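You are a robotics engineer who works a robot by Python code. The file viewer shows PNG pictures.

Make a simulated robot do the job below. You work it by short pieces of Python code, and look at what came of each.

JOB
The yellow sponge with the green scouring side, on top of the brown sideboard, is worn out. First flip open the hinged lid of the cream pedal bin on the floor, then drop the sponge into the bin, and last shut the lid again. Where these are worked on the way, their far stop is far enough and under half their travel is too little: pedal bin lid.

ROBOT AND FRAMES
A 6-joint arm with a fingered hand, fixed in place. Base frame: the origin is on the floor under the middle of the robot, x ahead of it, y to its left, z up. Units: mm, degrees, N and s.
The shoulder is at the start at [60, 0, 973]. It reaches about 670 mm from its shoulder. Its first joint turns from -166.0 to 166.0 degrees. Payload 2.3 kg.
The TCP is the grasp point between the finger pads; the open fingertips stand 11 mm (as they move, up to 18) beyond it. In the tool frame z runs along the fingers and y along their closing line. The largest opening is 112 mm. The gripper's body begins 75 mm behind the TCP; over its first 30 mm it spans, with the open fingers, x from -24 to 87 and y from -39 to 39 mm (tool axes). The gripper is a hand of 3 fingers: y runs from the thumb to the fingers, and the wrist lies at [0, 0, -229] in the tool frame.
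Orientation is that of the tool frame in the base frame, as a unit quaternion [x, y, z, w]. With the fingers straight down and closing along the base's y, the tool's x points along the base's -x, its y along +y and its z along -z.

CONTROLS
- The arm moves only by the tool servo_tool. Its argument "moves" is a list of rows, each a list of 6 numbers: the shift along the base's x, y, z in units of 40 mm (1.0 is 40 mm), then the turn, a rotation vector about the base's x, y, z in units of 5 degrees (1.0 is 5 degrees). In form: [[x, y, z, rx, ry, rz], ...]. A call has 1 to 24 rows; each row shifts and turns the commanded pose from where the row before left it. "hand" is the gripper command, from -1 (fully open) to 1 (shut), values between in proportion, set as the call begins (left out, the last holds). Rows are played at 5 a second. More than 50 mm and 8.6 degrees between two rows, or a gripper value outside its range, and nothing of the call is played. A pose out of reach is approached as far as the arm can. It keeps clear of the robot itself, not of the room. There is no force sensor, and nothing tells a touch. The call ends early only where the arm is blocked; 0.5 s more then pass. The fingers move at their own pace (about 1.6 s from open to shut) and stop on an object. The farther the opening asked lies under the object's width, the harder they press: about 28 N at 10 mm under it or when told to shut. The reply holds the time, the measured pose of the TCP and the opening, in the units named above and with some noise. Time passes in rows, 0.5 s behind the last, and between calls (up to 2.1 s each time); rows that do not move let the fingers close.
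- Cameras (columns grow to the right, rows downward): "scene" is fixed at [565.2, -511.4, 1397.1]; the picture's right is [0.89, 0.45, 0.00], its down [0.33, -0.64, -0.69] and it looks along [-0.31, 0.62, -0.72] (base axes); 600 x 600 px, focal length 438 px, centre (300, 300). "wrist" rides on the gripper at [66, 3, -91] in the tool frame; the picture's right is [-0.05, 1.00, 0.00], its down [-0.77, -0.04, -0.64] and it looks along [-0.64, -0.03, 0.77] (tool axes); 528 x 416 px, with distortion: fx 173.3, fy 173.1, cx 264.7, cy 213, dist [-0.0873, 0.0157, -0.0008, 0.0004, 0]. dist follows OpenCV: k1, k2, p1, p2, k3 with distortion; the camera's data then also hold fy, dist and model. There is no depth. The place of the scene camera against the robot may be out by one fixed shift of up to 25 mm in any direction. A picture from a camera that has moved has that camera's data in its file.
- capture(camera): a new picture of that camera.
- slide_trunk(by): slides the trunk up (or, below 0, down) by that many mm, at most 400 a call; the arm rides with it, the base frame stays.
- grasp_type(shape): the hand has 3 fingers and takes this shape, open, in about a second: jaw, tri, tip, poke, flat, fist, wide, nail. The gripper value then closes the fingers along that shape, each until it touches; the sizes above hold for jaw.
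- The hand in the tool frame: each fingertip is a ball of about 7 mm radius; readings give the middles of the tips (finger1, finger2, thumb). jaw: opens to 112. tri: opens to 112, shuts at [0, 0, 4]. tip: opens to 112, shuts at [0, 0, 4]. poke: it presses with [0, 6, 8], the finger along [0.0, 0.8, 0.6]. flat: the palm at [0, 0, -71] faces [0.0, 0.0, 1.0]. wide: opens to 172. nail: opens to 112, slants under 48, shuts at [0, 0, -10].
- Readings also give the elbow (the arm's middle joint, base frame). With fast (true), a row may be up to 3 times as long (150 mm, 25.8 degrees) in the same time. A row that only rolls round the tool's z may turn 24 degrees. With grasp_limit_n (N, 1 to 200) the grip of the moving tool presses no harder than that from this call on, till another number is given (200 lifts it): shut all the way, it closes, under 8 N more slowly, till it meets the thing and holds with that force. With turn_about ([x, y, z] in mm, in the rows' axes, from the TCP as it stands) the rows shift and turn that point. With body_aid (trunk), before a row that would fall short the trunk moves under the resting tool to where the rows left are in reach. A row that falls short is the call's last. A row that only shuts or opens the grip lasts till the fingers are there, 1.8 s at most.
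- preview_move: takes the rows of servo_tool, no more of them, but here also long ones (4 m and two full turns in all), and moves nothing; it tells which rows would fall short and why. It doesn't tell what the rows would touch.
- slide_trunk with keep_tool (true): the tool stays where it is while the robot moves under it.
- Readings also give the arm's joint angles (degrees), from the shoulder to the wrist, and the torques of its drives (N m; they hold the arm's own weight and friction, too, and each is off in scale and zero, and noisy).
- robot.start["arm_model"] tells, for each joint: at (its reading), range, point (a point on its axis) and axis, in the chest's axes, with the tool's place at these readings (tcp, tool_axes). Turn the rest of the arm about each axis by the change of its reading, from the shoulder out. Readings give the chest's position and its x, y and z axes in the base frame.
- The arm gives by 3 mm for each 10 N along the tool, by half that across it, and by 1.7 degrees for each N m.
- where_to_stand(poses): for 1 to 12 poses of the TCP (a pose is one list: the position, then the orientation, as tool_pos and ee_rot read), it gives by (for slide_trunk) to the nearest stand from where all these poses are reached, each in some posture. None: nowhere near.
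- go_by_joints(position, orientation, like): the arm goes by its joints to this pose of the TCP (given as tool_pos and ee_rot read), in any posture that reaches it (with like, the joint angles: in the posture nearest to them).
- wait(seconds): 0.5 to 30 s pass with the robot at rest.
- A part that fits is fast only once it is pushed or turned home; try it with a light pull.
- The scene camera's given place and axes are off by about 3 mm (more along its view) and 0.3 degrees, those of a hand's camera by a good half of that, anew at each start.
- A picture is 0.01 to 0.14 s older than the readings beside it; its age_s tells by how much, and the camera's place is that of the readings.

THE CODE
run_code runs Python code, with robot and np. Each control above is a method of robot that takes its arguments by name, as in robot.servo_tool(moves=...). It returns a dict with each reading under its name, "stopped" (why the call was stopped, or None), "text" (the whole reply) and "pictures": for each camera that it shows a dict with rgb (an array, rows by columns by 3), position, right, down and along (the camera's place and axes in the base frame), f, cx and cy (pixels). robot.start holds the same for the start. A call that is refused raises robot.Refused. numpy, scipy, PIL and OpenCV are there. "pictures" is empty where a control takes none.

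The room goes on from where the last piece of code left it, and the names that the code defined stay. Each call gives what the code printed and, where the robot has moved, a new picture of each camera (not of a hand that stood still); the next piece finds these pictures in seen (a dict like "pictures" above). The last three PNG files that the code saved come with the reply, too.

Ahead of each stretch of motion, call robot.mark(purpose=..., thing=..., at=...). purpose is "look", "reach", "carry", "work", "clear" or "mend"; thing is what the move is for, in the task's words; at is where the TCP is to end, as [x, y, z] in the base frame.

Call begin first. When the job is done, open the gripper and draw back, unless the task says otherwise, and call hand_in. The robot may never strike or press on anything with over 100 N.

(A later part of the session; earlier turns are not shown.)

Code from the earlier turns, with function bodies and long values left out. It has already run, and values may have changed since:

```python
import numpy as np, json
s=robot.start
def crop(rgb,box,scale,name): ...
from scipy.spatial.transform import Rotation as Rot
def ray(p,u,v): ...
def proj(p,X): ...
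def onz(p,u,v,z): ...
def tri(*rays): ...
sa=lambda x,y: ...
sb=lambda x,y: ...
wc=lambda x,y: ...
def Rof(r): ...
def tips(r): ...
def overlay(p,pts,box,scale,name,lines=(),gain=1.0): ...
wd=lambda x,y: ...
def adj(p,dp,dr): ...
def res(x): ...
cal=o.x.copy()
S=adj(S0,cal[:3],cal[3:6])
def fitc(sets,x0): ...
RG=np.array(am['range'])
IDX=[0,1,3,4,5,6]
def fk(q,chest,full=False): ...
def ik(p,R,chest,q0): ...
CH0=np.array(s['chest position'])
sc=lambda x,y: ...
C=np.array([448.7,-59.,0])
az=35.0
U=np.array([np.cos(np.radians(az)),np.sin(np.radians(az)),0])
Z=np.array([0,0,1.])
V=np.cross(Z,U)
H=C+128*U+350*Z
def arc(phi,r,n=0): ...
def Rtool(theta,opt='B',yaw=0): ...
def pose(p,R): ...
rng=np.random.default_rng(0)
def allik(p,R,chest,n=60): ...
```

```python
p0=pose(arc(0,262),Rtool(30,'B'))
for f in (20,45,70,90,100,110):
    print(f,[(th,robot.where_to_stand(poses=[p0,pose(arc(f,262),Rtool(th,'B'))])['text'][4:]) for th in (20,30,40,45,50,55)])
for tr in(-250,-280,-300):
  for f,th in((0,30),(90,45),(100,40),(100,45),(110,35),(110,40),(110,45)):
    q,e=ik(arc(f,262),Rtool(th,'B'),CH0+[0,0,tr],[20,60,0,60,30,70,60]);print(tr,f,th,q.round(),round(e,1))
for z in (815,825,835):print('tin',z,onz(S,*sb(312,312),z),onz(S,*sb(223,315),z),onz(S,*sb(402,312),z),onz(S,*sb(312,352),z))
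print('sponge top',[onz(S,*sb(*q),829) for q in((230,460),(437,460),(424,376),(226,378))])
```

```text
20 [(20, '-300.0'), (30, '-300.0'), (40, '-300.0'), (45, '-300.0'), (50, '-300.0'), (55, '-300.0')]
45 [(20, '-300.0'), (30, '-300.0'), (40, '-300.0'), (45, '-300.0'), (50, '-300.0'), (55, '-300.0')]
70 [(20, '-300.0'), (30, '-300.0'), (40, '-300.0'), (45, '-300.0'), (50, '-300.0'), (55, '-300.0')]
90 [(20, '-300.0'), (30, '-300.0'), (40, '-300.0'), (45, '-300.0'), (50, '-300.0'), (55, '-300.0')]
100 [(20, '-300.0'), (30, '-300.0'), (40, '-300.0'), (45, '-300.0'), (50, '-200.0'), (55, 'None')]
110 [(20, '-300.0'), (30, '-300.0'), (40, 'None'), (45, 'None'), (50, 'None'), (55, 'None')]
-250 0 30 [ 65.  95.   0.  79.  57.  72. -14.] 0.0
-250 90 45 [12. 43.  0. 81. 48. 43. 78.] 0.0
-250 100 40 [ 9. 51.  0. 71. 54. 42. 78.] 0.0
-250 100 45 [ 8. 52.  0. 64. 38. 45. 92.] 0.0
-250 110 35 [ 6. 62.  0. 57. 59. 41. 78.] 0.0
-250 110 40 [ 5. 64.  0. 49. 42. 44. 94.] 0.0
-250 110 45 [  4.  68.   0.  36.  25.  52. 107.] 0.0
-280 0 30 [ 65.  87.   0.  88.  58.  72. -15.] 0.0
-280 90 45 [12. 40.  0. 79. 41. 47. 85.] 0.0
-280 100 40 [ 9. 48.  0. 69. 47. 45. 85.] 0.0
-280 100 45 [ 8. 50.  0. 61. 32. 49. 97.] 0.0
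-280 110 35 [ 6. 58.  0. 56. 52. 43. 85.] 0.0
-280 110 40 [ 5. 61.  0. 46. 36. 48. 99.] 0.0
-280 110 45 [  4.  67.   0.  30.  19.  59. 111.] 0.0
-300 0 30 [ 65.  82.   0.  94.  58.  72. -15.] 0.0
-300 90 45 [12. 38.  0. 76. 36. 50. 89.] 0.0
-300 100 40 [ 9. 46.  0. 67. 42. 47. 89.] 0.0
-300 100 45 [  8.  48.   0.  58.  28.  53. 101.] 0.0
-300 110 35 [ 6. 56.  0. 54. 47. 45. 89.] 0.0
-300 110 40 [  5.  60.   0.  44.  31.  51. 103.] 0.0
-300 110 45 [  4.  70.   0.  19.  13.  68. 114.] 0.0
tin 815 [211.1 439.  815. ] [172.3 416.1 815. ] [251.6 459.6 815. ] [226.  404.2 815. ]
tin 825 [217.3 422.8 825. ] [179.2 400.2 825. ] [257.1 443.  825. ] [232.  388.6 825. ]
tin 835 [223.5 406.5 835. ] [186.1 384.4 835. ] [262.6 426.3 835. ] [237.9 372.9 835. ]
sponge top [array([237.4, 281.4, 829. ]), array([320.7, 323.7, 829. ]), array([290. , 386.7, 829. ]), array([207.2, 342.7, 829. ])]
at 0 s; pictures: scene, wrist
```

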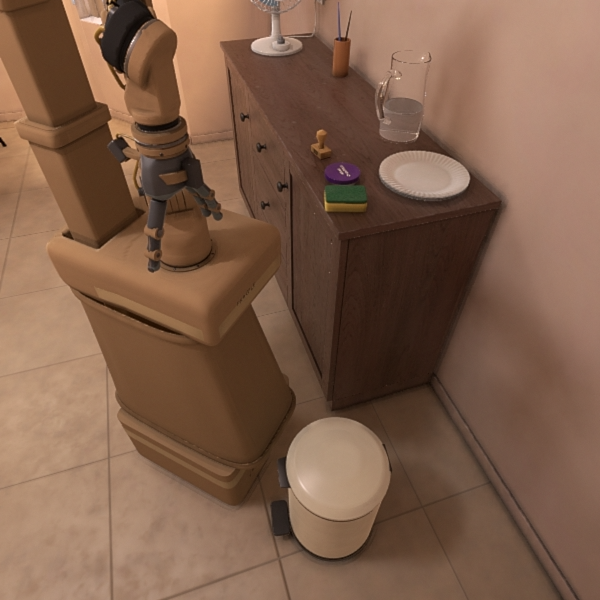

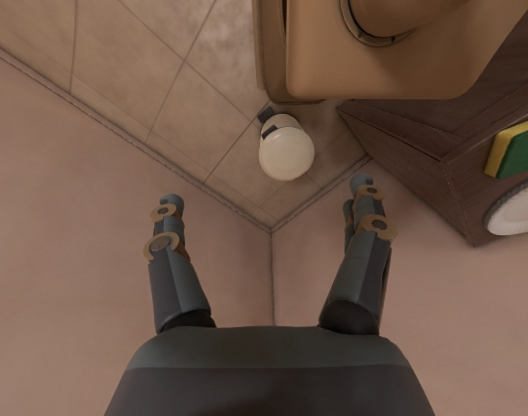

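```python
from scipy.spatial.transform import Slerp
from scipy.interpolate import CubicSpline
def rows_from(poses,p0,R0):
    rows=[]
    for p,R in poses:
        rows.append([float(x) for x in np.r_[(p-p0)/40,np.degrees(Rot.from_matrix(R@R0.T).as_rotvec())/5]]);p0,R0=p,R
    return rows
def ease(n,a=.25):
    t=(np.arange(n)+.5)/n;v=np.minimum(1,np.minimum(t,1-t)/a+.15);return np.cumsum(v)/v.sum()
def bez(P,t):
    P=[np.array(p,float) for p in P]
    while len(P)>1:P=[a+(b-a)*t for a,b in zip(P[:-1],P[1:])]
    return P[0]
def path(P,R0,R1,n,a=.2):
    sl=Slerp([0,1],Rot.from_matrix([R0,R1]))
    return [(bez(P,t),sl(min(t,1)).as_matrix()) for t in ease(n,a)]
def chk(poses,q,chest,show=True):
    out=[]
    for p,R in poses:
        q2,e=ik(p,R,chest,q);out.append((q2,e))
        if show:print(p,q2[IDX].round(),round(e,1),'dq',round(np.abs(q2-q).max()),'wrist',(p-229*R[:,2]).round())
        q=q2
    return q
def mx(rows):
    r=np.array(rows);return round(np.linalg.norm(r[:,:3],axis=1).max()*40,1),round(np.linalg.norm(r[:,3:],axis=1).max()*5,1)
def tcp_for_fingers(F,R,w): return F-R@np.array([0,w/2+7,4])
Wd=46
Rb=Rtool(30,'B')
Fpre=C+(-144-35)*U+338*Z
ppre=tcp_for_fingers(Fpre,Rb,Wd);print(ppre)
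pst=np.array(s['tool_pos'])+[0,0,-280]
pp=path([pst,[310,-215,640],ppre+[5,-15,90],ppre],Rof(s),Rb,22)
print(mx(rows_from(pp,pst,Rof(s))))
chk(pp,np.array(s['joint angles']),CH0+[0,0,-280])
```

```text
[ 311.5 -155.1  366. ]
(np.float64(23.3), np.float64(7.1))
[ 220.9 -151.2  740. ] [  43.   -6.   91.  -38.  114. -172.] 1.5 dq 3 wrist [ 217. -149.  969.]
[ 227.8 -156.   731.5] [  43.   -6.   94.  -34.  108. -172.] 1.7 dq 6 wrist [ 217. -151.  960.]
[ 237.3 -162.1  718.5] [  43.   -6.   98.  -29.   99. -172.] 3.4 dq 9 wrist [ 216. -153.  946.]
[ 248.7 -168.9  700.6] [  43.   -7.  104.  -23.   87. -172.] 7.5 dq 12 wrist [ 214. -156.  927.]
[ 259.5 -174.5  680.7] [  42.   -7.  111.  -18.   75. -172.] 13.9 dq 12 wrist [ 210. -159.  904.]
[ 269.1 -178.7  660. ] [  41.   -7.  117.  -14.   62. -172.] 21.8 dq 12 wrist [ 205. -162.  879.]
[ 277.6 -181.6  638.7] [  39.   -6.  124.  -10.   50. -172.] 30.7 dq 13 wrist [ 199. -165.  853.]
[ 284.9 -183.3  616.8] [  37.   -5.  130.   -7.   37. -172.] 40.3 dq 13 wrist [ 192. -169.  826.]
[ 291.2 -183.8  594.6] [  35.   -2.  136.   -4.   24. -172.] 50.1 dq 13 wrist [ 185. -174.  797.]
[ 296.6 -183.5  572.2] [  34.    2.  140.   -3.   11. -172.] 59.8 dq 13 wrist [ 177. -179.  768.]
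[ 301.  -182.3  549.8] [ 59.  14. 136. -99. -37. -81.] 0.0 dq 96 wrist [ 170. -185.  738.]
[ 304.6 -180.5  527.5] [  62.   22.  137.  -85.  -40. -103.] 0.0 dq 22 wrist [ 164. -191.  708.]
[ 307.5 -178.1  505.5] [  64.   30.  136.  -77.  -45. -119.] 0.0 dq 16 wrist [ 158. -199.  677.]
[ 309.7 -175.2  483.9] [  66.   39.  133.  -73.  -50. -131.] 0.0 dq 12 wrist [ 153. -206.  648.]
[ 311.2 -172.1  462.8] [  68.   47.  129.  -72.  -55. -140.] 0.0 dq 8 wrist [ 148. -215.  618.]
[ 312.2 -168.7  442.6] [  69.   55.  124.  -73.  -58. -145.] 0.0 dq 8 wrist [ 145. -224.  590.]
[ 312.7 -165.3  423.2] [  70.   62.  117.  -76.  -62. -149.] 0.0 dq 7 wrist [ 144. -233.  562.]
[ 312.7 -162.   404.9] [  71.   69.  110.  -80.  -65. -152.] 0.0 dq 7 wrist [ 144. -243.  536.]
[ 312.4 -159.1  388.7] [  71.   75.  103.  -84.  -68. -153.] 0.0 dq 7 wrist [ 145. -253.  513.]
[ 312.1 -157.   377.2] [  72.   79.   97.  -87.  -70. -153.] 0.0 dq 6 wrist [ 146. -261.  497.]
[ 311.7 -155.7  369.8] [  72.   82.   92.  -89.  -72. -153.] 0.0 dq 4 wrist [ 148. -266.  486.]
[ 311.5 -155.1  366. ] [  72.   84.   90.  -90.  -73. -153.] 0.0 dq 2 wrist [ 149. -269.  480.]
at 0 s; pictures: none, as the robot has not moved
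```

```python
def Rdown(ydeg,tilt=0,tdir=0):
    y=np.array([np.cos(np.radians(ydeg)),np.sin(np.radians(ydeg)),0]);z=-Z
    R=np.c_[np.cross(y,z),y,z]
    d=np.array([np.cos(np.radians(tdir)),np.sin(np.radians(tdir)),0])
    return Rot.from_rotvec(np.cross(-Z,d)*np.radians(tilt)).as_matrix()@R
for yd in(207,117,27,297):
    print('sponge',yd,[q[IDX].round().astype(int).tolist() for q in allik(np.array([264,333,815.]),Rdown(yd),CH0+[0,0,0],40)])
    print('drop',yd,[q[IDX].round().astype(int).tolist() for q in allik(np.array([430,-70,430.]),Rdown(yd),CH0+[0,0,-280],40)])
print('pre',[q[IDX].round().astype(int).tolist() for q in allik(ppre,Rb,CH0+[0,0,-280],40)])
for q0 in([65,82,0,94,58,72,-15],[65,82,0,93,-82,-72,-155]):
    chk([(arc(f,262,25),Rtool(30+f*.12,'B')) for f in range(0,111,10)],np.array(q0,float),CH0+[0,0,-280])
```

```text
sponge 207 [[-58, 46, 69, -21, 76, -170], [-58, 46, 69, -159, -76, 53]]
drop 207 [[11, 57, 79, -14, 51, 129]]
sponge 117 [[-58, 46, 69, -21, 76, -80], [-58, 47, 69, -159, -76, 143]]
drop 117 [[11, 57, 79, -14, 51, -141]]
sponge 27 [[-58, 46, 69, -21, 76, 10], [-58, 47, 69, -159, -76, -127]]
drop 27 [[11, 57, 79, -14, 51, -51]]
sponge 297 [[-58, 46, 69, -21, 76, 100], [-58, 46, 69, -159, -76, -37]]
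drop 297 [[11, 57, 79, -14, 51, 39]]
pre [[72, 84, 90, 50, 73, -13], [72, 84, 90, -90, -73, -153]]
[ 338.9 -135.9  375. ] [ 65.  81.  95.  58.  72. -15.] 0.0 dq 1 wrist [ 176. -250.  490.]
[ 345.8 -131.1  420.1] [ 63.  69. 106.  60.  70. -13.] 0.0 dq 12 wrist [ 185. -243.  539.]
[ 358.9 -121.9  463.1] [ 59.  57. 113.  62.  69.  -8.] 0.0 dq 11 wrist [ 200. -233.  586.]
[ 377.9 -108.6  502.7] [ 53.  47. 118.  63.  67.  -0.] 0.0 dq 10 wrist [ 222. -218.  629.]
[402.3 -91.5 537.6] [ 47.  39. 119.  65.  65.  10.] 0.0 dq 10 wrist [ 248. -199.  668.]
[431.3 -71.2 566.8] [ 39.  33. 116.  66.  60.  22.] 0.0 dq 12 wrist [ 280. -177.  701.]
[464.  -48.3 589.4] [ 31.  30. 111.  65.  56.  36.] 0.0 dq 14 wrist [ 315. -153.  728.]
[499.4 -23.5 604.7] [ 23.  32. 102.  63.  51.  50.] 0.0 dq 14 wrist [ 352. -126.  747.]
[536.5   2.4 612.4] [17. 36. 90. 57. 47. 65.] 0.0 dq 15 wrist [392. -99. 758.]
[574.   28.8 612. ] [11. 44. 75. 48. 45. 81.] 0.0 dq 16 wrist [432. -71. 762.]
[611.   54.6 603.7] [ 6. 55. 54. 35. 48. 98.] 0.0 dq 21 wrist [472. -43. 757.]
[646.2  79.3 587.6] [  2.  76.  16.  17.  60. 115.] 6.4 dq 39 wrist [509. -16. 744.]
[ 338.9 -135.9  375. ] [  65.   81.   95.  -82.  -72. -155.] 0.0 dq 2 wrist [ 176. -250.  490.]
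[ 345.8 -131.1  420.1] [  63.   69.  105.  -82.  -70. -154.] 0.0 dq 12 wrist [ 185. -243.  539.]
[ 358.9 -121.9  463.1] [  59.   57.  113.  -81.  -69. -150.] 0.0 dq 11 wrist [ 200. -233.  586.]
[ 377.9 -108.6  502.7] [  53.   47.  118.  -80.  -67. -144.] 0.0 dq 10 wrist [ 222. -218.  629.]
[402.3 -91.5 537.6] [  47.   39.  119.  -80.  -65. -135.] 0.0 dq 9 wrist [ 248. -199.  668.]
[431.3 -71.2 566.8] [  39.   33.  116.  -82.  -61. -125.] 0.0 dq 10 wrist [ 280. -177.  701.]
[464.  -48.3 589.4] [  31.   30.  111.  -85.  -56. -115.] 0.0 dq 11 wrist [ 315. -153.  728.]
[499.4 -23.5 604.7] [  23.   32.  102.  -91.  -51. -103.] 0.0 dq 11 wrist [ 352. -126.  747.]
[536.5   2.4 612.4] [ 17.  36.  90. -99. -47. -90.] 0.0 dq 13 wrist [392. -99. 758.]
[574.   28.8 612. ] [  11.   44.   75. -109.  -45.  -75.] 0.0 dq 15 wrist [432. -71. 762.]
[611.   54.6 603.7] [   6.   55.   54. -120.  -48.  -57.] 0.0 dq 21 wrist [472. -43. 757.]
[646.2  79.3 587.6] [   2.   76.   16. -130.  -60.  -33.] 6.5 dq 39 wrist [509. -16. 744.]
at 0 s; pictures: none, as the robot has not moved
```

```python
CHl=CH0+[0,0,-280]
q0=np.array(s['joint angles']);q1,e=ik(ppre,Rb,CHl,[72,84,0,90,50,73,-13])
prev=None;tot=0
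for t in np.linspace(0,1,13):
    p,R=fk(q0+(q1-q0)*t,CHl)
    a=0 if prev is None else np.degrees(Rot.from_matrix(R@prev.T).magnitude());tot+=a;prev=R
    print(round(t,2),p,(R[:,2]*100).round(),(R[:,0]*100).round(),round(a,1),round(tot))
```

```text
0.0 [ 218.  -147.8  742.8] [  -0.    0. -100.] [-100.    0.    0.] 0 0
0.08 [ 237.5 -149.5  714.3] [  1.  13. -99.] [-97.  23.   2.] 15.4 15
0.17 [ 255.1 -150.6  685.4] [  3.  25. -97.] [-88.  46.   9.] 16.3 32
0.25 [ 270.9 -151.4  656.3] [  7.  37. -93.] [-73.  66.  21.] 17.2 49
0.33 [ 285.2 -152.3  627.2] [ 12.  47. -88.] [-51.  79.  35.] 18.0 67
0.42 [ 297.7 -153.5  598. ] [ 18.  55. -81.] [-24.  83.  51.] 18.7 86
0.5 [ 308.3 -155.2  568.3] [ 26.  61. -75.] [ 5. 77. 64.] 19.4 105
0.58 [ 316.8 -157.5  537.9] [ 34.  65. -68.] [33. 60. 73.] 20.1 125
0.67 [ 322.6 -159.9  506.4] [ 43.  66. -62.] [57. 34. 75.] 20.6 146
0.75 [ 325.3 -161.9  473.5] [ 52.  64. -57.] [73.  2. 68.] 21.2 167
0.83 [ 324.5 -162.5  439. ] [ 59.  61. -53.] [ 79. -32.  52.] 21.7 189
0.92 [ 320.  -160.7  403. ] [ 66.  56. -51.] [ 74. -61.  29.] 22.1 211
1.0 [ 311.5 -155.1  366. ] [ 71.  50. -50.] [ 57. -82.   0.] 22.5 233
at 0 s; pictures: none, as the robot has not moved
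```

```python
def show(r):
    print({k:r[k] for k in('t','tool_pos','ee_rot','width','fingertips','joint angles','joint torques','chest position','stopped') if k in r})
def handcmd(w):return float(np.clip(1-2*w/112,-1,1))
robot.mark(purpose='reach',thing='pedal bin lid',at=[float(x) for x in ppre])
r=robot.slide_trunk(by=-280);show(r)
CHl=np.array(r['chest position']);q0=np.array(r['joint angles']);q1,e=ik(ppre,Rb,CHl,q1)
ts=np.linspace(0,.78,200);F=[fk(q0+(q1-q0)*t,CHl) for t in ts]
cum=np.r_[0,np.cumsum([Rot.from_matrix(b[1]@a[1].T).magnitude() for a,b in zip(F[:-1],F[1:])])]
tt=np.interp(ease(24,.13)*cum[-1],cum,ts)
pp=[fk(q0+(q1-q0)*t,CHl) for t in tt]
pp=[(p-U*20*t/.78,R) for (p,R),t in zip(pp,tt)]
rows=rows_from(pp,np.array(r['tool_pos']),Rof(r));print(mx(rows))
pv=robot.preview_move(moves=rows);print(pv['text'])
```

```text
{'t': 3.8, 'tool_pos': [218.0, -149.2, 746.5], 'ee_rot': [0.0, 1.0, -0.001, 0.001], 'width': 112.0, 'fingertips': [[9.8, 62.3, 4.8], [-9.4, 62.4, 4.8], [0.6, -63.1, 4.3]], 'joint angles': [43.3, -5.1, 0.0, 90.0, -39.1, 116.8, -172.3], 'joint torques': [0.18, -3.04, 0.29, -2.48, 0.06, -0.07, -0.03], 'chest position': [-0.5, -0.1, 695.4], 'stopped': None}
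(np.float64(16.6), np.float64(8.0))
every row is in reach
fingertips at the last pose, as now bent (base frame): [[342.0, -220.0, 430.0], [326.0, -218.0, 417.0], [291.0, -124.0, 491.0]]
at 4 s; pictures: scene, wrist
```

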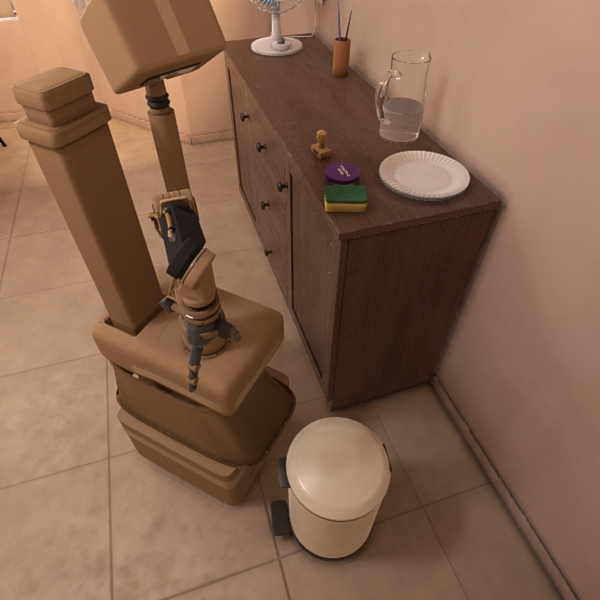

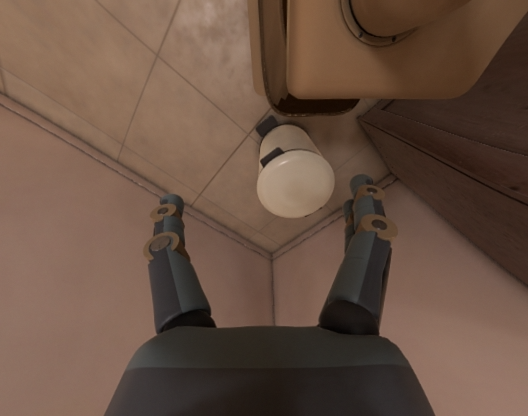

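```python
S1=seen['scene'];W1=seen['wrist'];r1=r
r=robot.servo_tool(moves=rows,hand=handcmd(Wd));show(r)
print(pp[-1][0],Rot.from_matrix(pp[-1][1]).as_quat().round(3).tolist())
```

```text
{'t': 8.8, 'tool_pos': [308.3, -174.0, 460.5], 'ee_rot': [0.877, 0.068, 0.34, -0.332], 'width': 45.9, 'fingertips': [[10.6, 29.6, 4.1], [-9.3, 29.8, 3.9], [0.0, -29.3, 3.3]], 'joint angles': [69.0, 65.3, 0.0, 88.5, 26.9, 84.6, -50.2], 'joint torques': [0.12, -7.07, 0.25, -1.27, 0.29, 0.37, -0.1], 'chest position': [-0.7, -0.4, 694.1], 'stopped': None}
[ 309.6 -175.1  461.9] [0.878, 0.068, 0.337, -0.333]
at 9 s; pictures: scene, wrist
```

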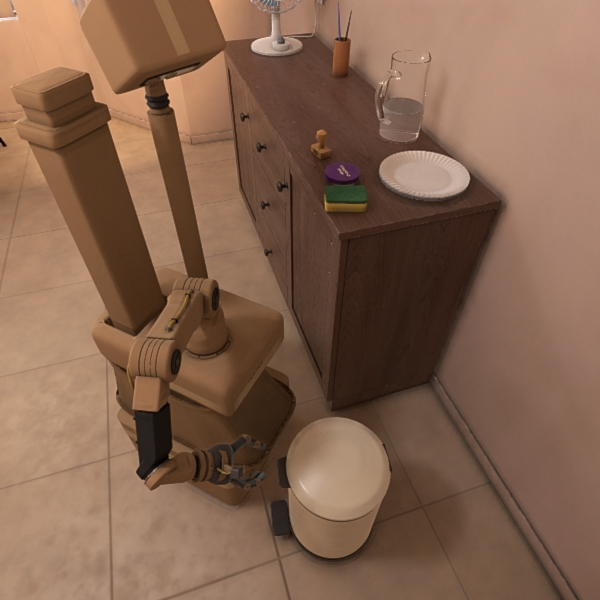

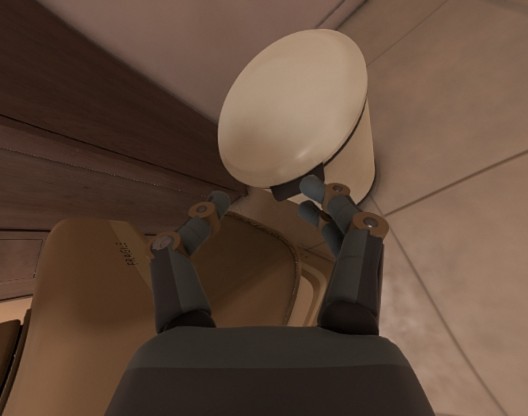

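```python
r2=r;W2=seen['wrist'];S2=seen['scene']
def SC(p):return adj(p,cal[:3],cal[3:6])
def circ(c,R,z):return [np.array([c[0]+R*np.cos(a),c[1]+R*np.sin(a),z]) for a in np.linspace(0,2*np.pi,80)]
tab=[C-122*U+33*V+351*Z,C-144*U+33*V+351*Z,C-144*U-33*V+351*Z,C-122*U-33*V+351*Z]
overlay(W2,tips(r),(200,10,400,240),4.5,'a.png',lines=[circ(C,126,350),tab],gain=1.5)
overlay(W2,[],(255,140,355,230),10,'b.png',gain=2.2)
overlay(SC(S2),tips(r),(180,410,320,510),7,'c.png',lines=[tab],gain=1.6)
```

```text
at 9 s; pictures: a.png, b.png, c.png
```

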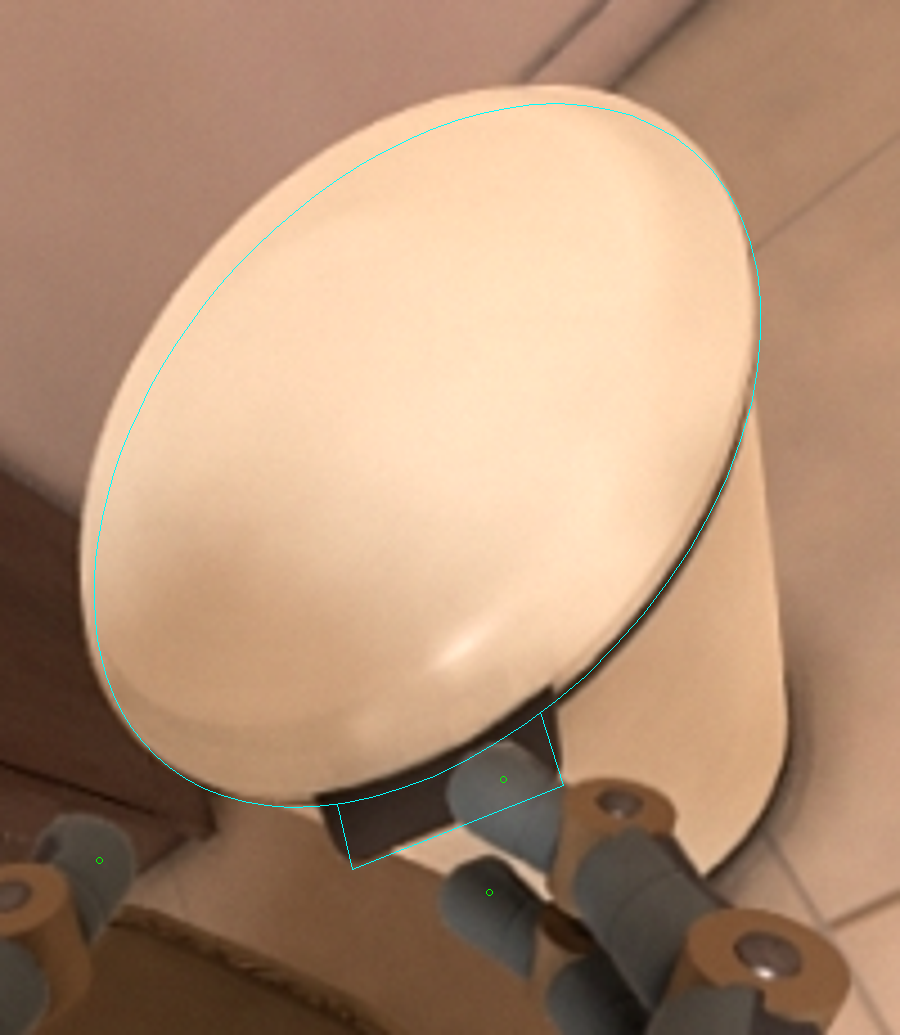

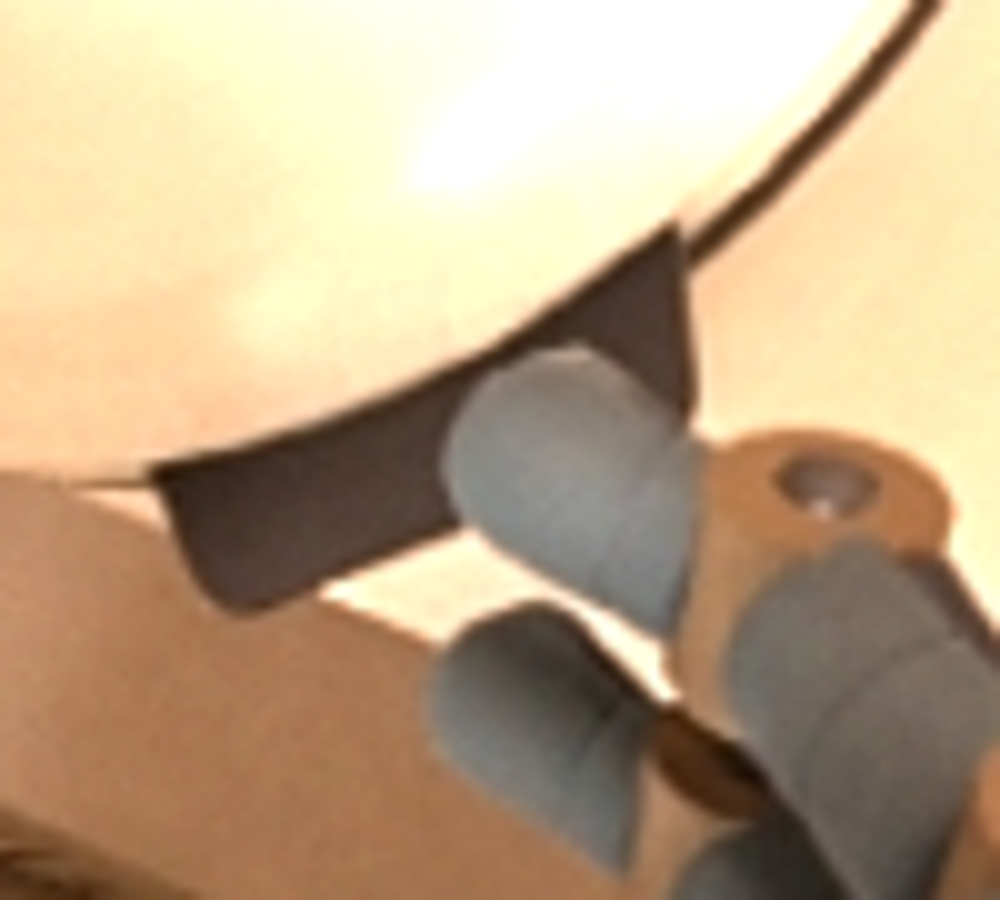

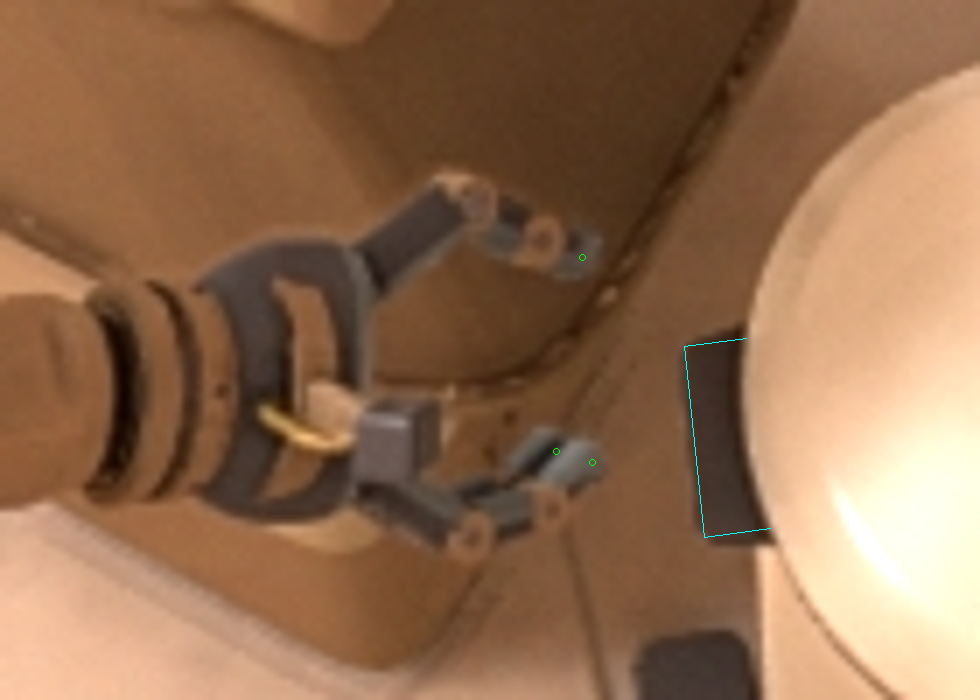

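```python
w2=lambda x,y:(255+x/10-.5,140+y/10-.5)
s2=lambda x,y:(180+x/7-.5,410+y/7-.5)
def bc(X):d=X-C;return np.array([d@U,d@V,d[2]])
for nm,a,b in(('outer L',w2(235,620),s2(680,342)),('root L',w2(150,468),s2(742,325)),('root R',w2(678,220),s2(775,540)),('outer R',w2(698,440),s2(698,545))):
    X,e=tri(ray(W2,*a),ray(S,*b));print(nm,bc(X),e)
# seam (lid's lower edge) from the wrist view
for q in((760,195),(850,105),(930,10),(110,485)):
    print([ (z,round(float(np.hypot(*bc(onz(W2,*w2(*q),z))[:2])),1)) for z in(346,350,354)])
Fin=C-136*U+336*Z
pin=tcp_for_fingers(Fin,Rb,Wd)
p0=np.array(r['tool_pos'])
pp=path([p0,pin-U*45+Z*40,pin-U*50-Z*3,pin],Rof(r),Rb,12)
sl=Slerp([0,1],Rot.from_matrix([Rof(r),Rb]))
pp=[(p,sl(t).as_matrix()) for (p,_),t in zip(pp,np.r_[ease(9,.2).clip(0,1),1,1,1])]
ftl=np.array(r['fingertips'])
for p,R in pp:print([bc(x) for x in p+ftl@R.T])
rows=rows_from(pp,p0,Rof(r));print(mx(rows));print(robot.preview_move(moves=rows)['text'])
```

```text
outer L [-145.1   30.1  358.2] [1.5, 1.5]
root L [-123.6   31.6  365.9] [0.3, 0.3]
root R [-121.   -40.4  361.1] [0.4, 0.4]
outer R [-145.7  -35.   355.4] [1.7, 1.7]
[(346, 124.2), (350, 126.2), (354, 128.2)]
[(346, 124.5), (350, 126.4), (354, 128.4)]
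[(346, 125.0), (350, 126.8), (354, 128.6)]
[(346, 123.7), (350, 124.7), (354, 125.7)]
[array([-176.4,  -41.2,  442.1]), array([-187.4,  -30.1,  429.8]), array([-171.5,   11.8,  469.5])]
[array([-176.7,  -37.4,  427.1]), array([-186.7,  -24.3,  416. ]), array([-167.3,   12.1,  459.4])]
[array([-176.8,  -33. ,  409.5]), array([-185.6,  -18. ,  399.8]), array([-163.1,   12.2,  446.3])]
[array([-176.8,  -28.7,  393.2]), array([-184.3,  -12.1,  385.1]), array([-159.2,   11.4,  434. ])]
[array([-176.4,  -24.5,  378.5]), array([-182.3,   -6.7,  372.1]), array([-155.2,    9.7,  422.8])]
[array([-175. ,  -20.4,  365.6]), array([-179.4,   -1.6,  360.9]), array([-150.9,    7.4,  412.8])]
[array([-172.2,  -16.4,  354.6]), array([-174.9,    3.1,  351.9]), array([-145.8,    4.5,  404.1])]
[array([-167.7,  -12.5,  345.9]), array([-168.7,    7.3,  345. ]), array([-139.5,    1.2,  396.9])]
[array([-160.4,  -10.7,  340.1]), array([-160.7,    9.2,  340. ]), array([-131.6,   -0.1,  391.5])]
[array([-150.4,  -10.6,  336.9]), array([-150.6,    9.3,  336.9]), array([-121.6,   -0. ,  388.3])]
[array([-140.8,  -10.6,  336.1]), array([-141. ,    9.3,  336.1]), array([-112. ,   -0. ,  387.6])]
[array([-135.7,  -10.6,  336.3]), array([-136. ,    9.3,  336.2]), array([-107. ,   -0. ,  387.7])]
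(np.float64(15.5), np.float64(7.5))
every row is in reach
fingertips at the last pose, as now bent (base frame): [[345.0, -146.0, 335.0], [333.0, -129.0, 335.0], [364.0, -120.0, 387.0]]
at 9 s; pictures: scene, wrist
```

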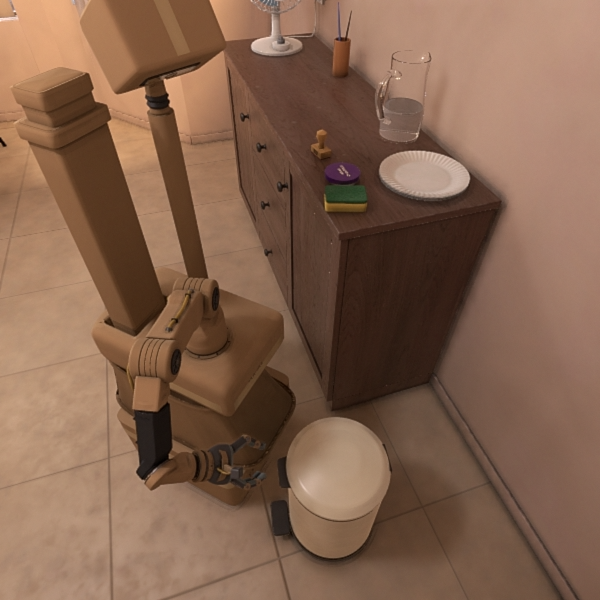

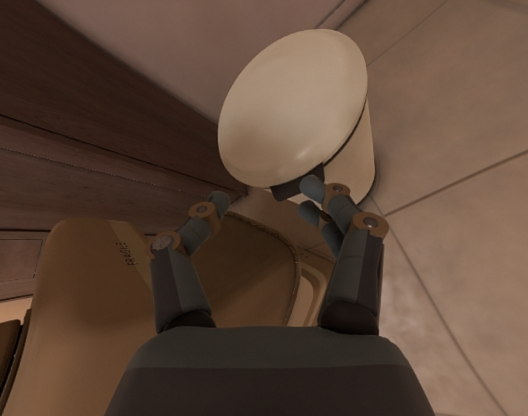

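```python
wa=lambda x,y:(200+x/4.5-.5,10+y/4.5-.5)
for q in((300,160),(200,262),(430,100),(120,400)):
    print(q,[(z,round(float(np.hypot(*bc(onz(W2,*wa(*q),z))[:2])))) for z in(355,360,365,370,375,380,385,390)])
Rb=Rtool(26,'B')
Fin=C-136*U-2*V+340*Z
pin=tcp_for_fingers(Fin,Rb,Wd)
pp=path([p0,pin-U*45+Z*35,pin-U*52-Z*4,pin],Rof(r),Rb,12)
sl=Slerp([0,1],Rot.from_matrix([Rof(r),Rb]))
pp=[(p,sl(t).as_matrix()) for (p,_),t in zip(pp,np.r_[ease(9,.2).clip(0,1),1,1,1])]
for p,R in pp[-5:]:print([bc(x) for x in p+ftl@R.T])
rows=rows_from(pp,p0,Rof(r));print(mx(rows));print(robot.preview_move(moves=rows)['text'])
```

```text
(300, 160) [(355, 143), (360, 134), (365, 125), (370, 116), (375, 107), (380, 99), (385, 90), (390, 82)]
(200, 262) [(355, 141), (360, 132), (365, 122), (370, 113), (375, 103), (380, 94), (385, 85), (390, 75)]
(430, 100) [(355, 133), (360, 126), (365, 119), (370, 112), (375, 105), (380, 99), (385, 93), (390, 87)]
(120, 400) [(355, 135), (360, 126), (365, 118), (370, 109), (375, 101), (380, 92), (385, 84), (390, 76)]
[array([-168.6,  -14.5,  348.4]), array([-169.6,    5.4,  347.5]), array([-143.9,   -0.7,  401.2])]
[array([-161.2,  -12.7,  343.2]), array([-161.5,    7.2,  343.1]), array([-136.1,   -2.1,  396.5])]
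[array([-150.9,  -12.6,  340.5]), array([-151.2,    7.3,  340.4]), array([-125.8,   -2. ,  393.8])]
[array([-141. ,  -12.6,  340.1]), array([-141.2,    7.3,  340. ]), array([-115.9,   -2. ,  393.3])]
[array([-135.7,  -12.6,  340.3]), array([-136. ,    7.3,  340.2]), array([-110.6,   -2. ,  393.6])]
(np.float64(15.1), np.float64(7.5))
every row is in reach
fingertips at the last pose, as now bent (base frame): [[346.0, -147.0, 339.0], [334.0, -131.0, 339.0], [362.0, -124.0, 393.0]]
at 9 s; pictures: scene, wrist
```

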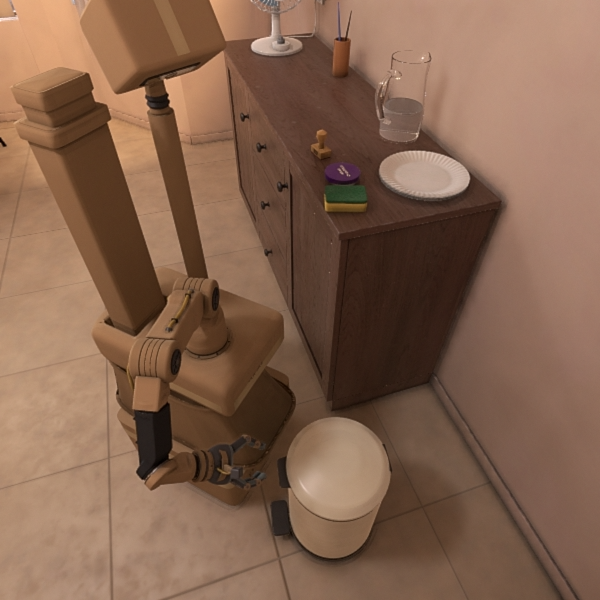

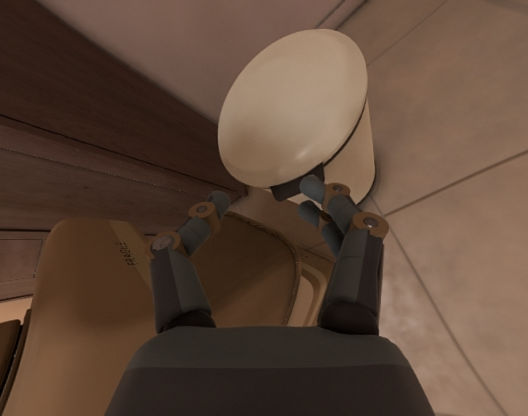

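```python
robot.mark(purpose='reach',thing='pedal bin lid',at=[float(x) for x in pin])
r=robot.servo_tool(moves=rows);show(r);print([bc(x) for x in tips(r)])
r3=r;W3=r['pictures']['wrist'];S3=r['pictures']['scene']
tab=[C-122*U+31*V+362*Z,C-145*U+31*V+356*Z,C-145*U-37*V+356*Z,C-122*U-37*V+362*Z]
overlay(W3,tips(r),(160,60,420,300),4,'a.png',lines=[circ(C,126,350),tab],gain=1.7)
overlay(SC(S3),tips(r),(200,420,340,520),7,'c.png',lines=[tab],gain=1.6)
```

```text
{'t': 11.5, 'tool_pos': [347.7, -132.7, 368.5], 'ee_rot': [0.752, -0.391, 0.244, -0.471], 'width': 45.9, 'fingertips': [[10.6, 29.6, 4.1], [-9.3, 29.8, 3.9], [0.0, -29.3, 3.3]], 'joint angles': [64.6, 87.3, 0.0, 87.6, 56.3, 76.8, -15.9], 'joint torques': [0.6, -6.42, 0.34, -0.77, 0.03, 0.51, -0.13], 'chest position': [-0.7, -0.3, 694.2], 'stopped': None}
[array([-134.2,  -13. ,  340.1]), array([-134.5,    6.9,  340. ]), array([-109.2,   -2.4,  393.4])]
Traceback (most recent call last):
  File "code19", line 4, in <module>
    r3=r;W3=r['pictures']['wrist'];S3=r['pictures']['scene']
            ~~~~~~~~~~~~~^^^^^^^^^
KeyError: 'wrist'
at 12 s; pictures: scene, wrist
```

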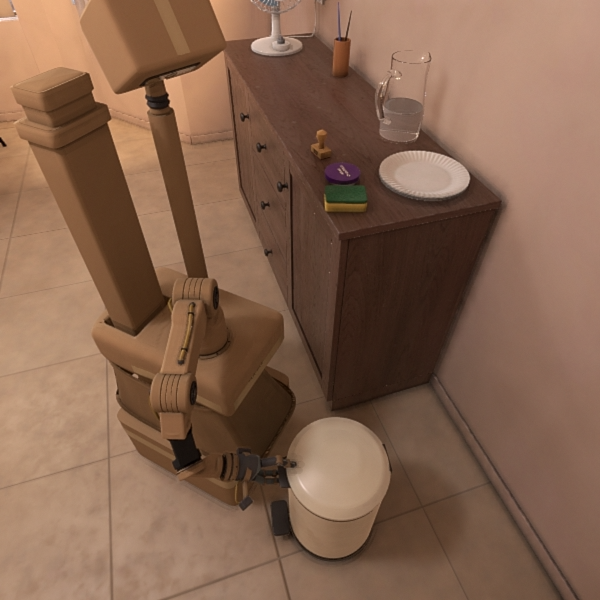

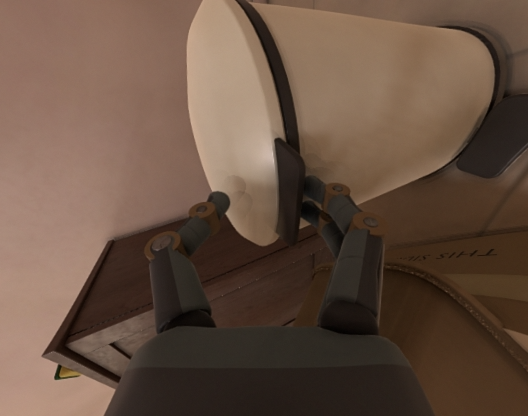

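```python
r3=r;W3=seen['wrist'];S3=seen['scene']
tab=[C-122*U+31*V+362*Z,C-145*U+31*V+356*Z,C-145*U-37*V+356*Z,C-122*U-37*V+362*Z]
overlay(W3,tips(r),(170,0,420,280),4,'a.png',lines=[circ(C,126,350),tab],gain=1.7)
overlay(W3,[],(255,125,365,260),8,'b.png',gain=2.5)
```

```text
at 12 s; pictures: a.png, b.png
```

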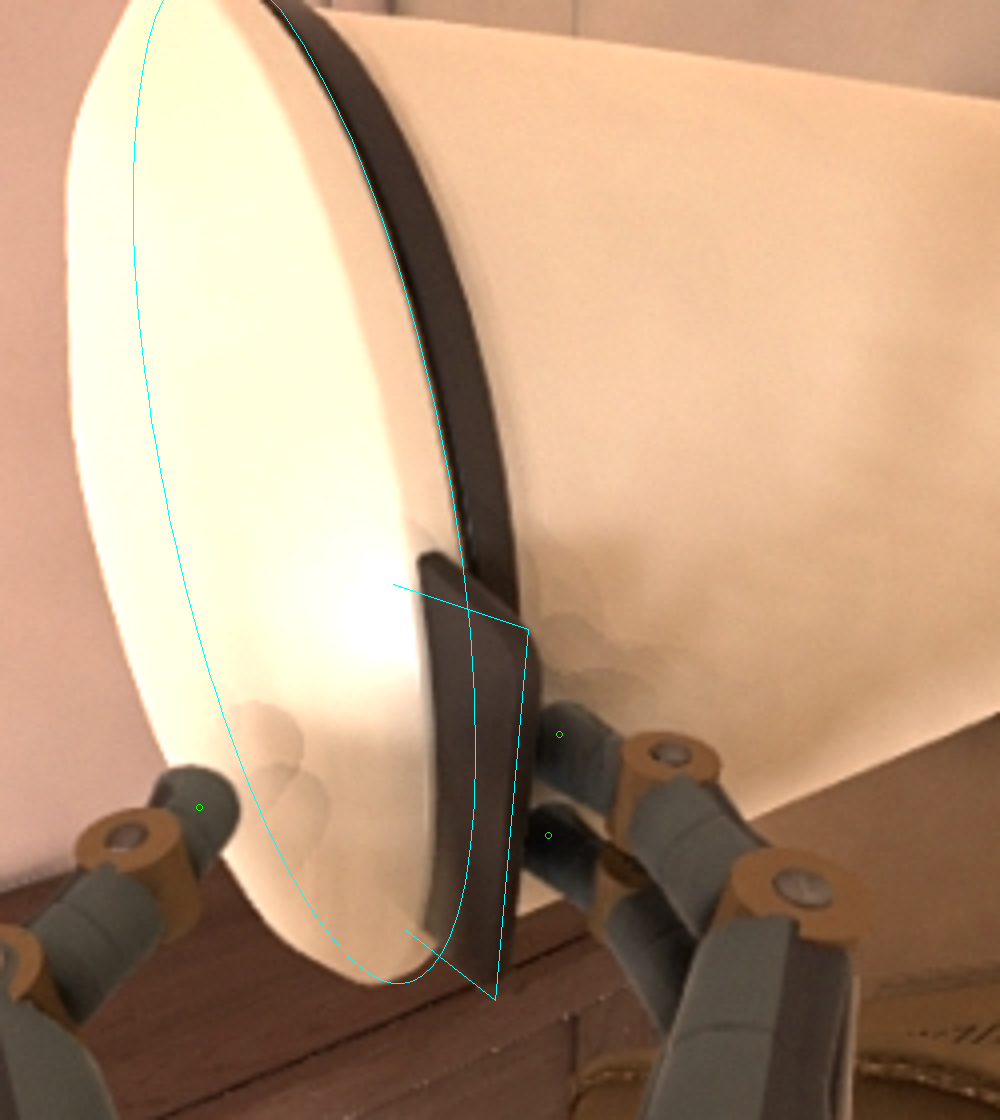

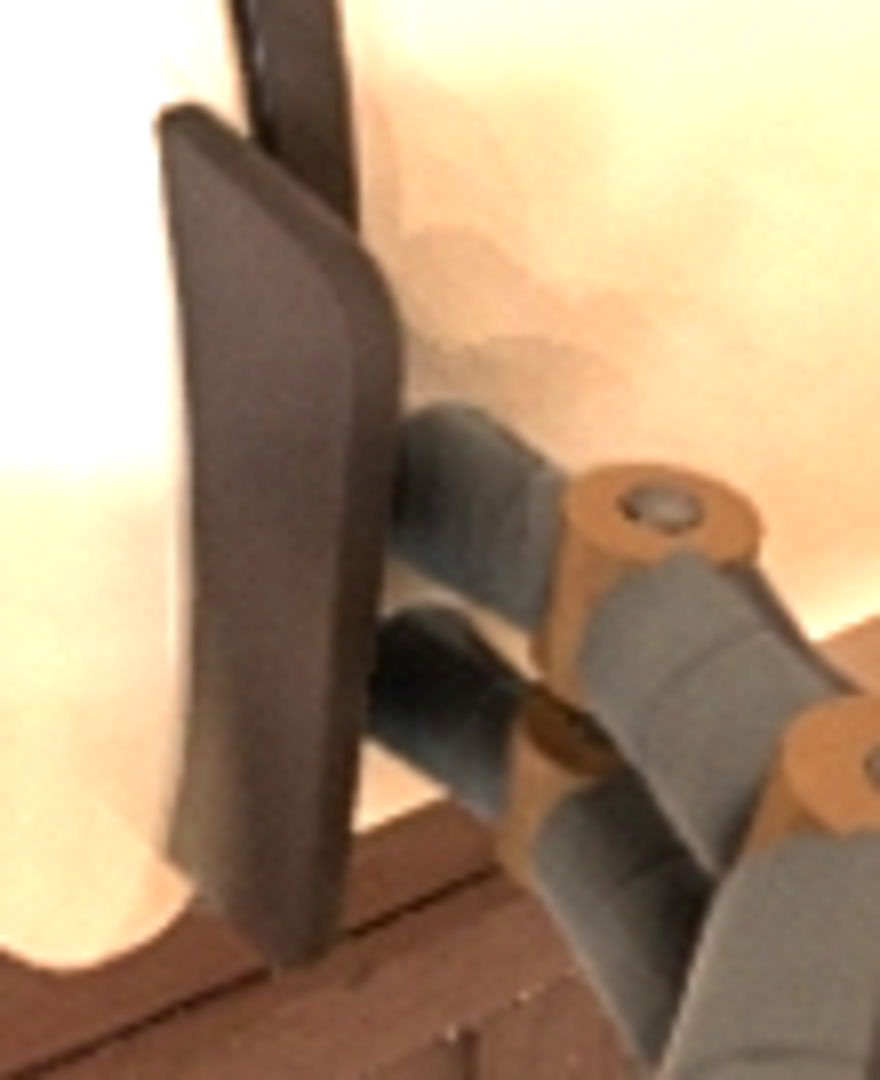

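```python
def lidpose(phi,rad,n,th,w=46):
    R=Rtool(th,'B');return tcp_for_fingers(arc(phi,rad,n)-2*V,R,w),R
thf=lambda f:26+max(f,0)*.21
phis=-1.3+ease(22,.22)*(78+1.3)
pp=[lidpose(f,262.5-3*np.clip((f-4)/20,0,1),-4,thf(f)) for f in phis]
p0=np.array(r['tool_pos'])
rows=rows_from(pp,p0,Rof(r));print(mx(rows));print([bc(p+R@ftl[0]) for p,R in pp[:5]])
pv=robot.preview_move(moves=rows);print(pv['text'])
if 'every row is in reach' in pv['text']:
    robot.mark(purpose='work',thing='pedal bin lid',at=[float(x) for x in pp[-1][0]])
    r=robot.servo_tool(moves=rows);show(r);print(pp[-1][0])
```

```text
(np.float64(19.7), np.float64(0.9))
[array([-134.2,  -12.6,  345.3]), array([-134.2,  -12.6,  354.4]), array([-133.6,  -12.6,  367.4]), array([-131.4,  -12.6,  384.4]), array([-127.5,  -12.6,  403.6])]
every row is in reach
fingertips at the last pose, as now bent (base frame): [[513.0, -30.0, 602.0], [502.0, -13.0, 603.0], [541.0, 2.0, 647.0]]
{'t': 16.3, 'tool_pos': [522.1, -10.2, 626.9], 'ee_rot': [0.812, -0.422, 0.184, -0.358], 'width': 45.7, 'fingertips': [[9.5, 29.9, 5.6], [-10.0, 29.9, 5.0], [0.0, -29.3, 3.3]], 'joint angles': [18.5, 32.6, 0.0, 90.5, 48.1, 49.9, 71.5], 'joint torques': [0.34, -6.43, 0.27, -2.67, 0.41, 0.03, -0.12], 'chest position': [-0.6, 0.5, 693.9], 'stopped': None}
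[521.4 -10.5 627.9]
at 16 s; pictures: scene, wrist
```

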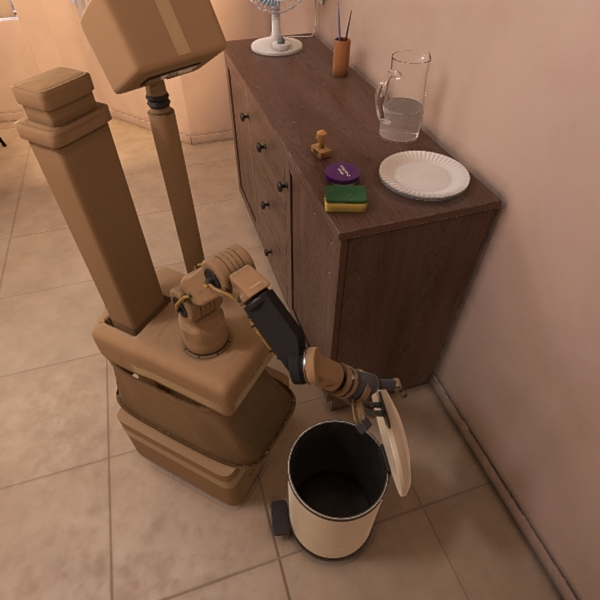

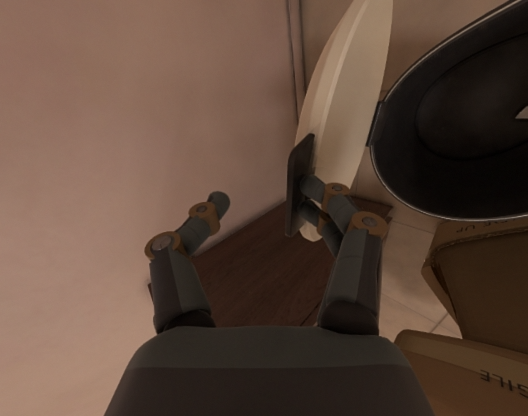

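```python
r4=r;W4=seen['wrist'];S4=seen['scene']
def lidlines(phi,Hh=None):
    f=np.radians(phi);er=-np.cos(f)*U+np.sin(f)*Z;en=np.sin(f)*U+np.cos(f)*Z
    Hh=H if Hh is None else Hh
    P=lambda X:Hh+er*(-(X-Hh)@U)+en*((X-Hh)@Z)+V*((X-Hh)@V)
    tb=[C-122*U+31*V+355*Z,C-145*U+31*V+355*Z,C-145*U-37*V+355*Z,C-122*U-37*V+355*Z]
    return [[P(x) for x in circ(C,126,350)],[P(x) for x in tb]]
overlay(W4,tips(r),(250,0,528,260),3.6,'a.png',lines=lidlines(78)+[circ(C,124,348)],gain=1.9)
overlay(SC(S4),tips(r),(270,360,440,570),5,'b.png',lines=lidlines(78)+[circ(C,124,348),circ(C,127,0)],gain=1.6)
overlay(W4,[],(270,80,400,250),6,'c.png',gain=2.6)
```

```text
at 16 s; pictures: a.png, b.png, c.png
```

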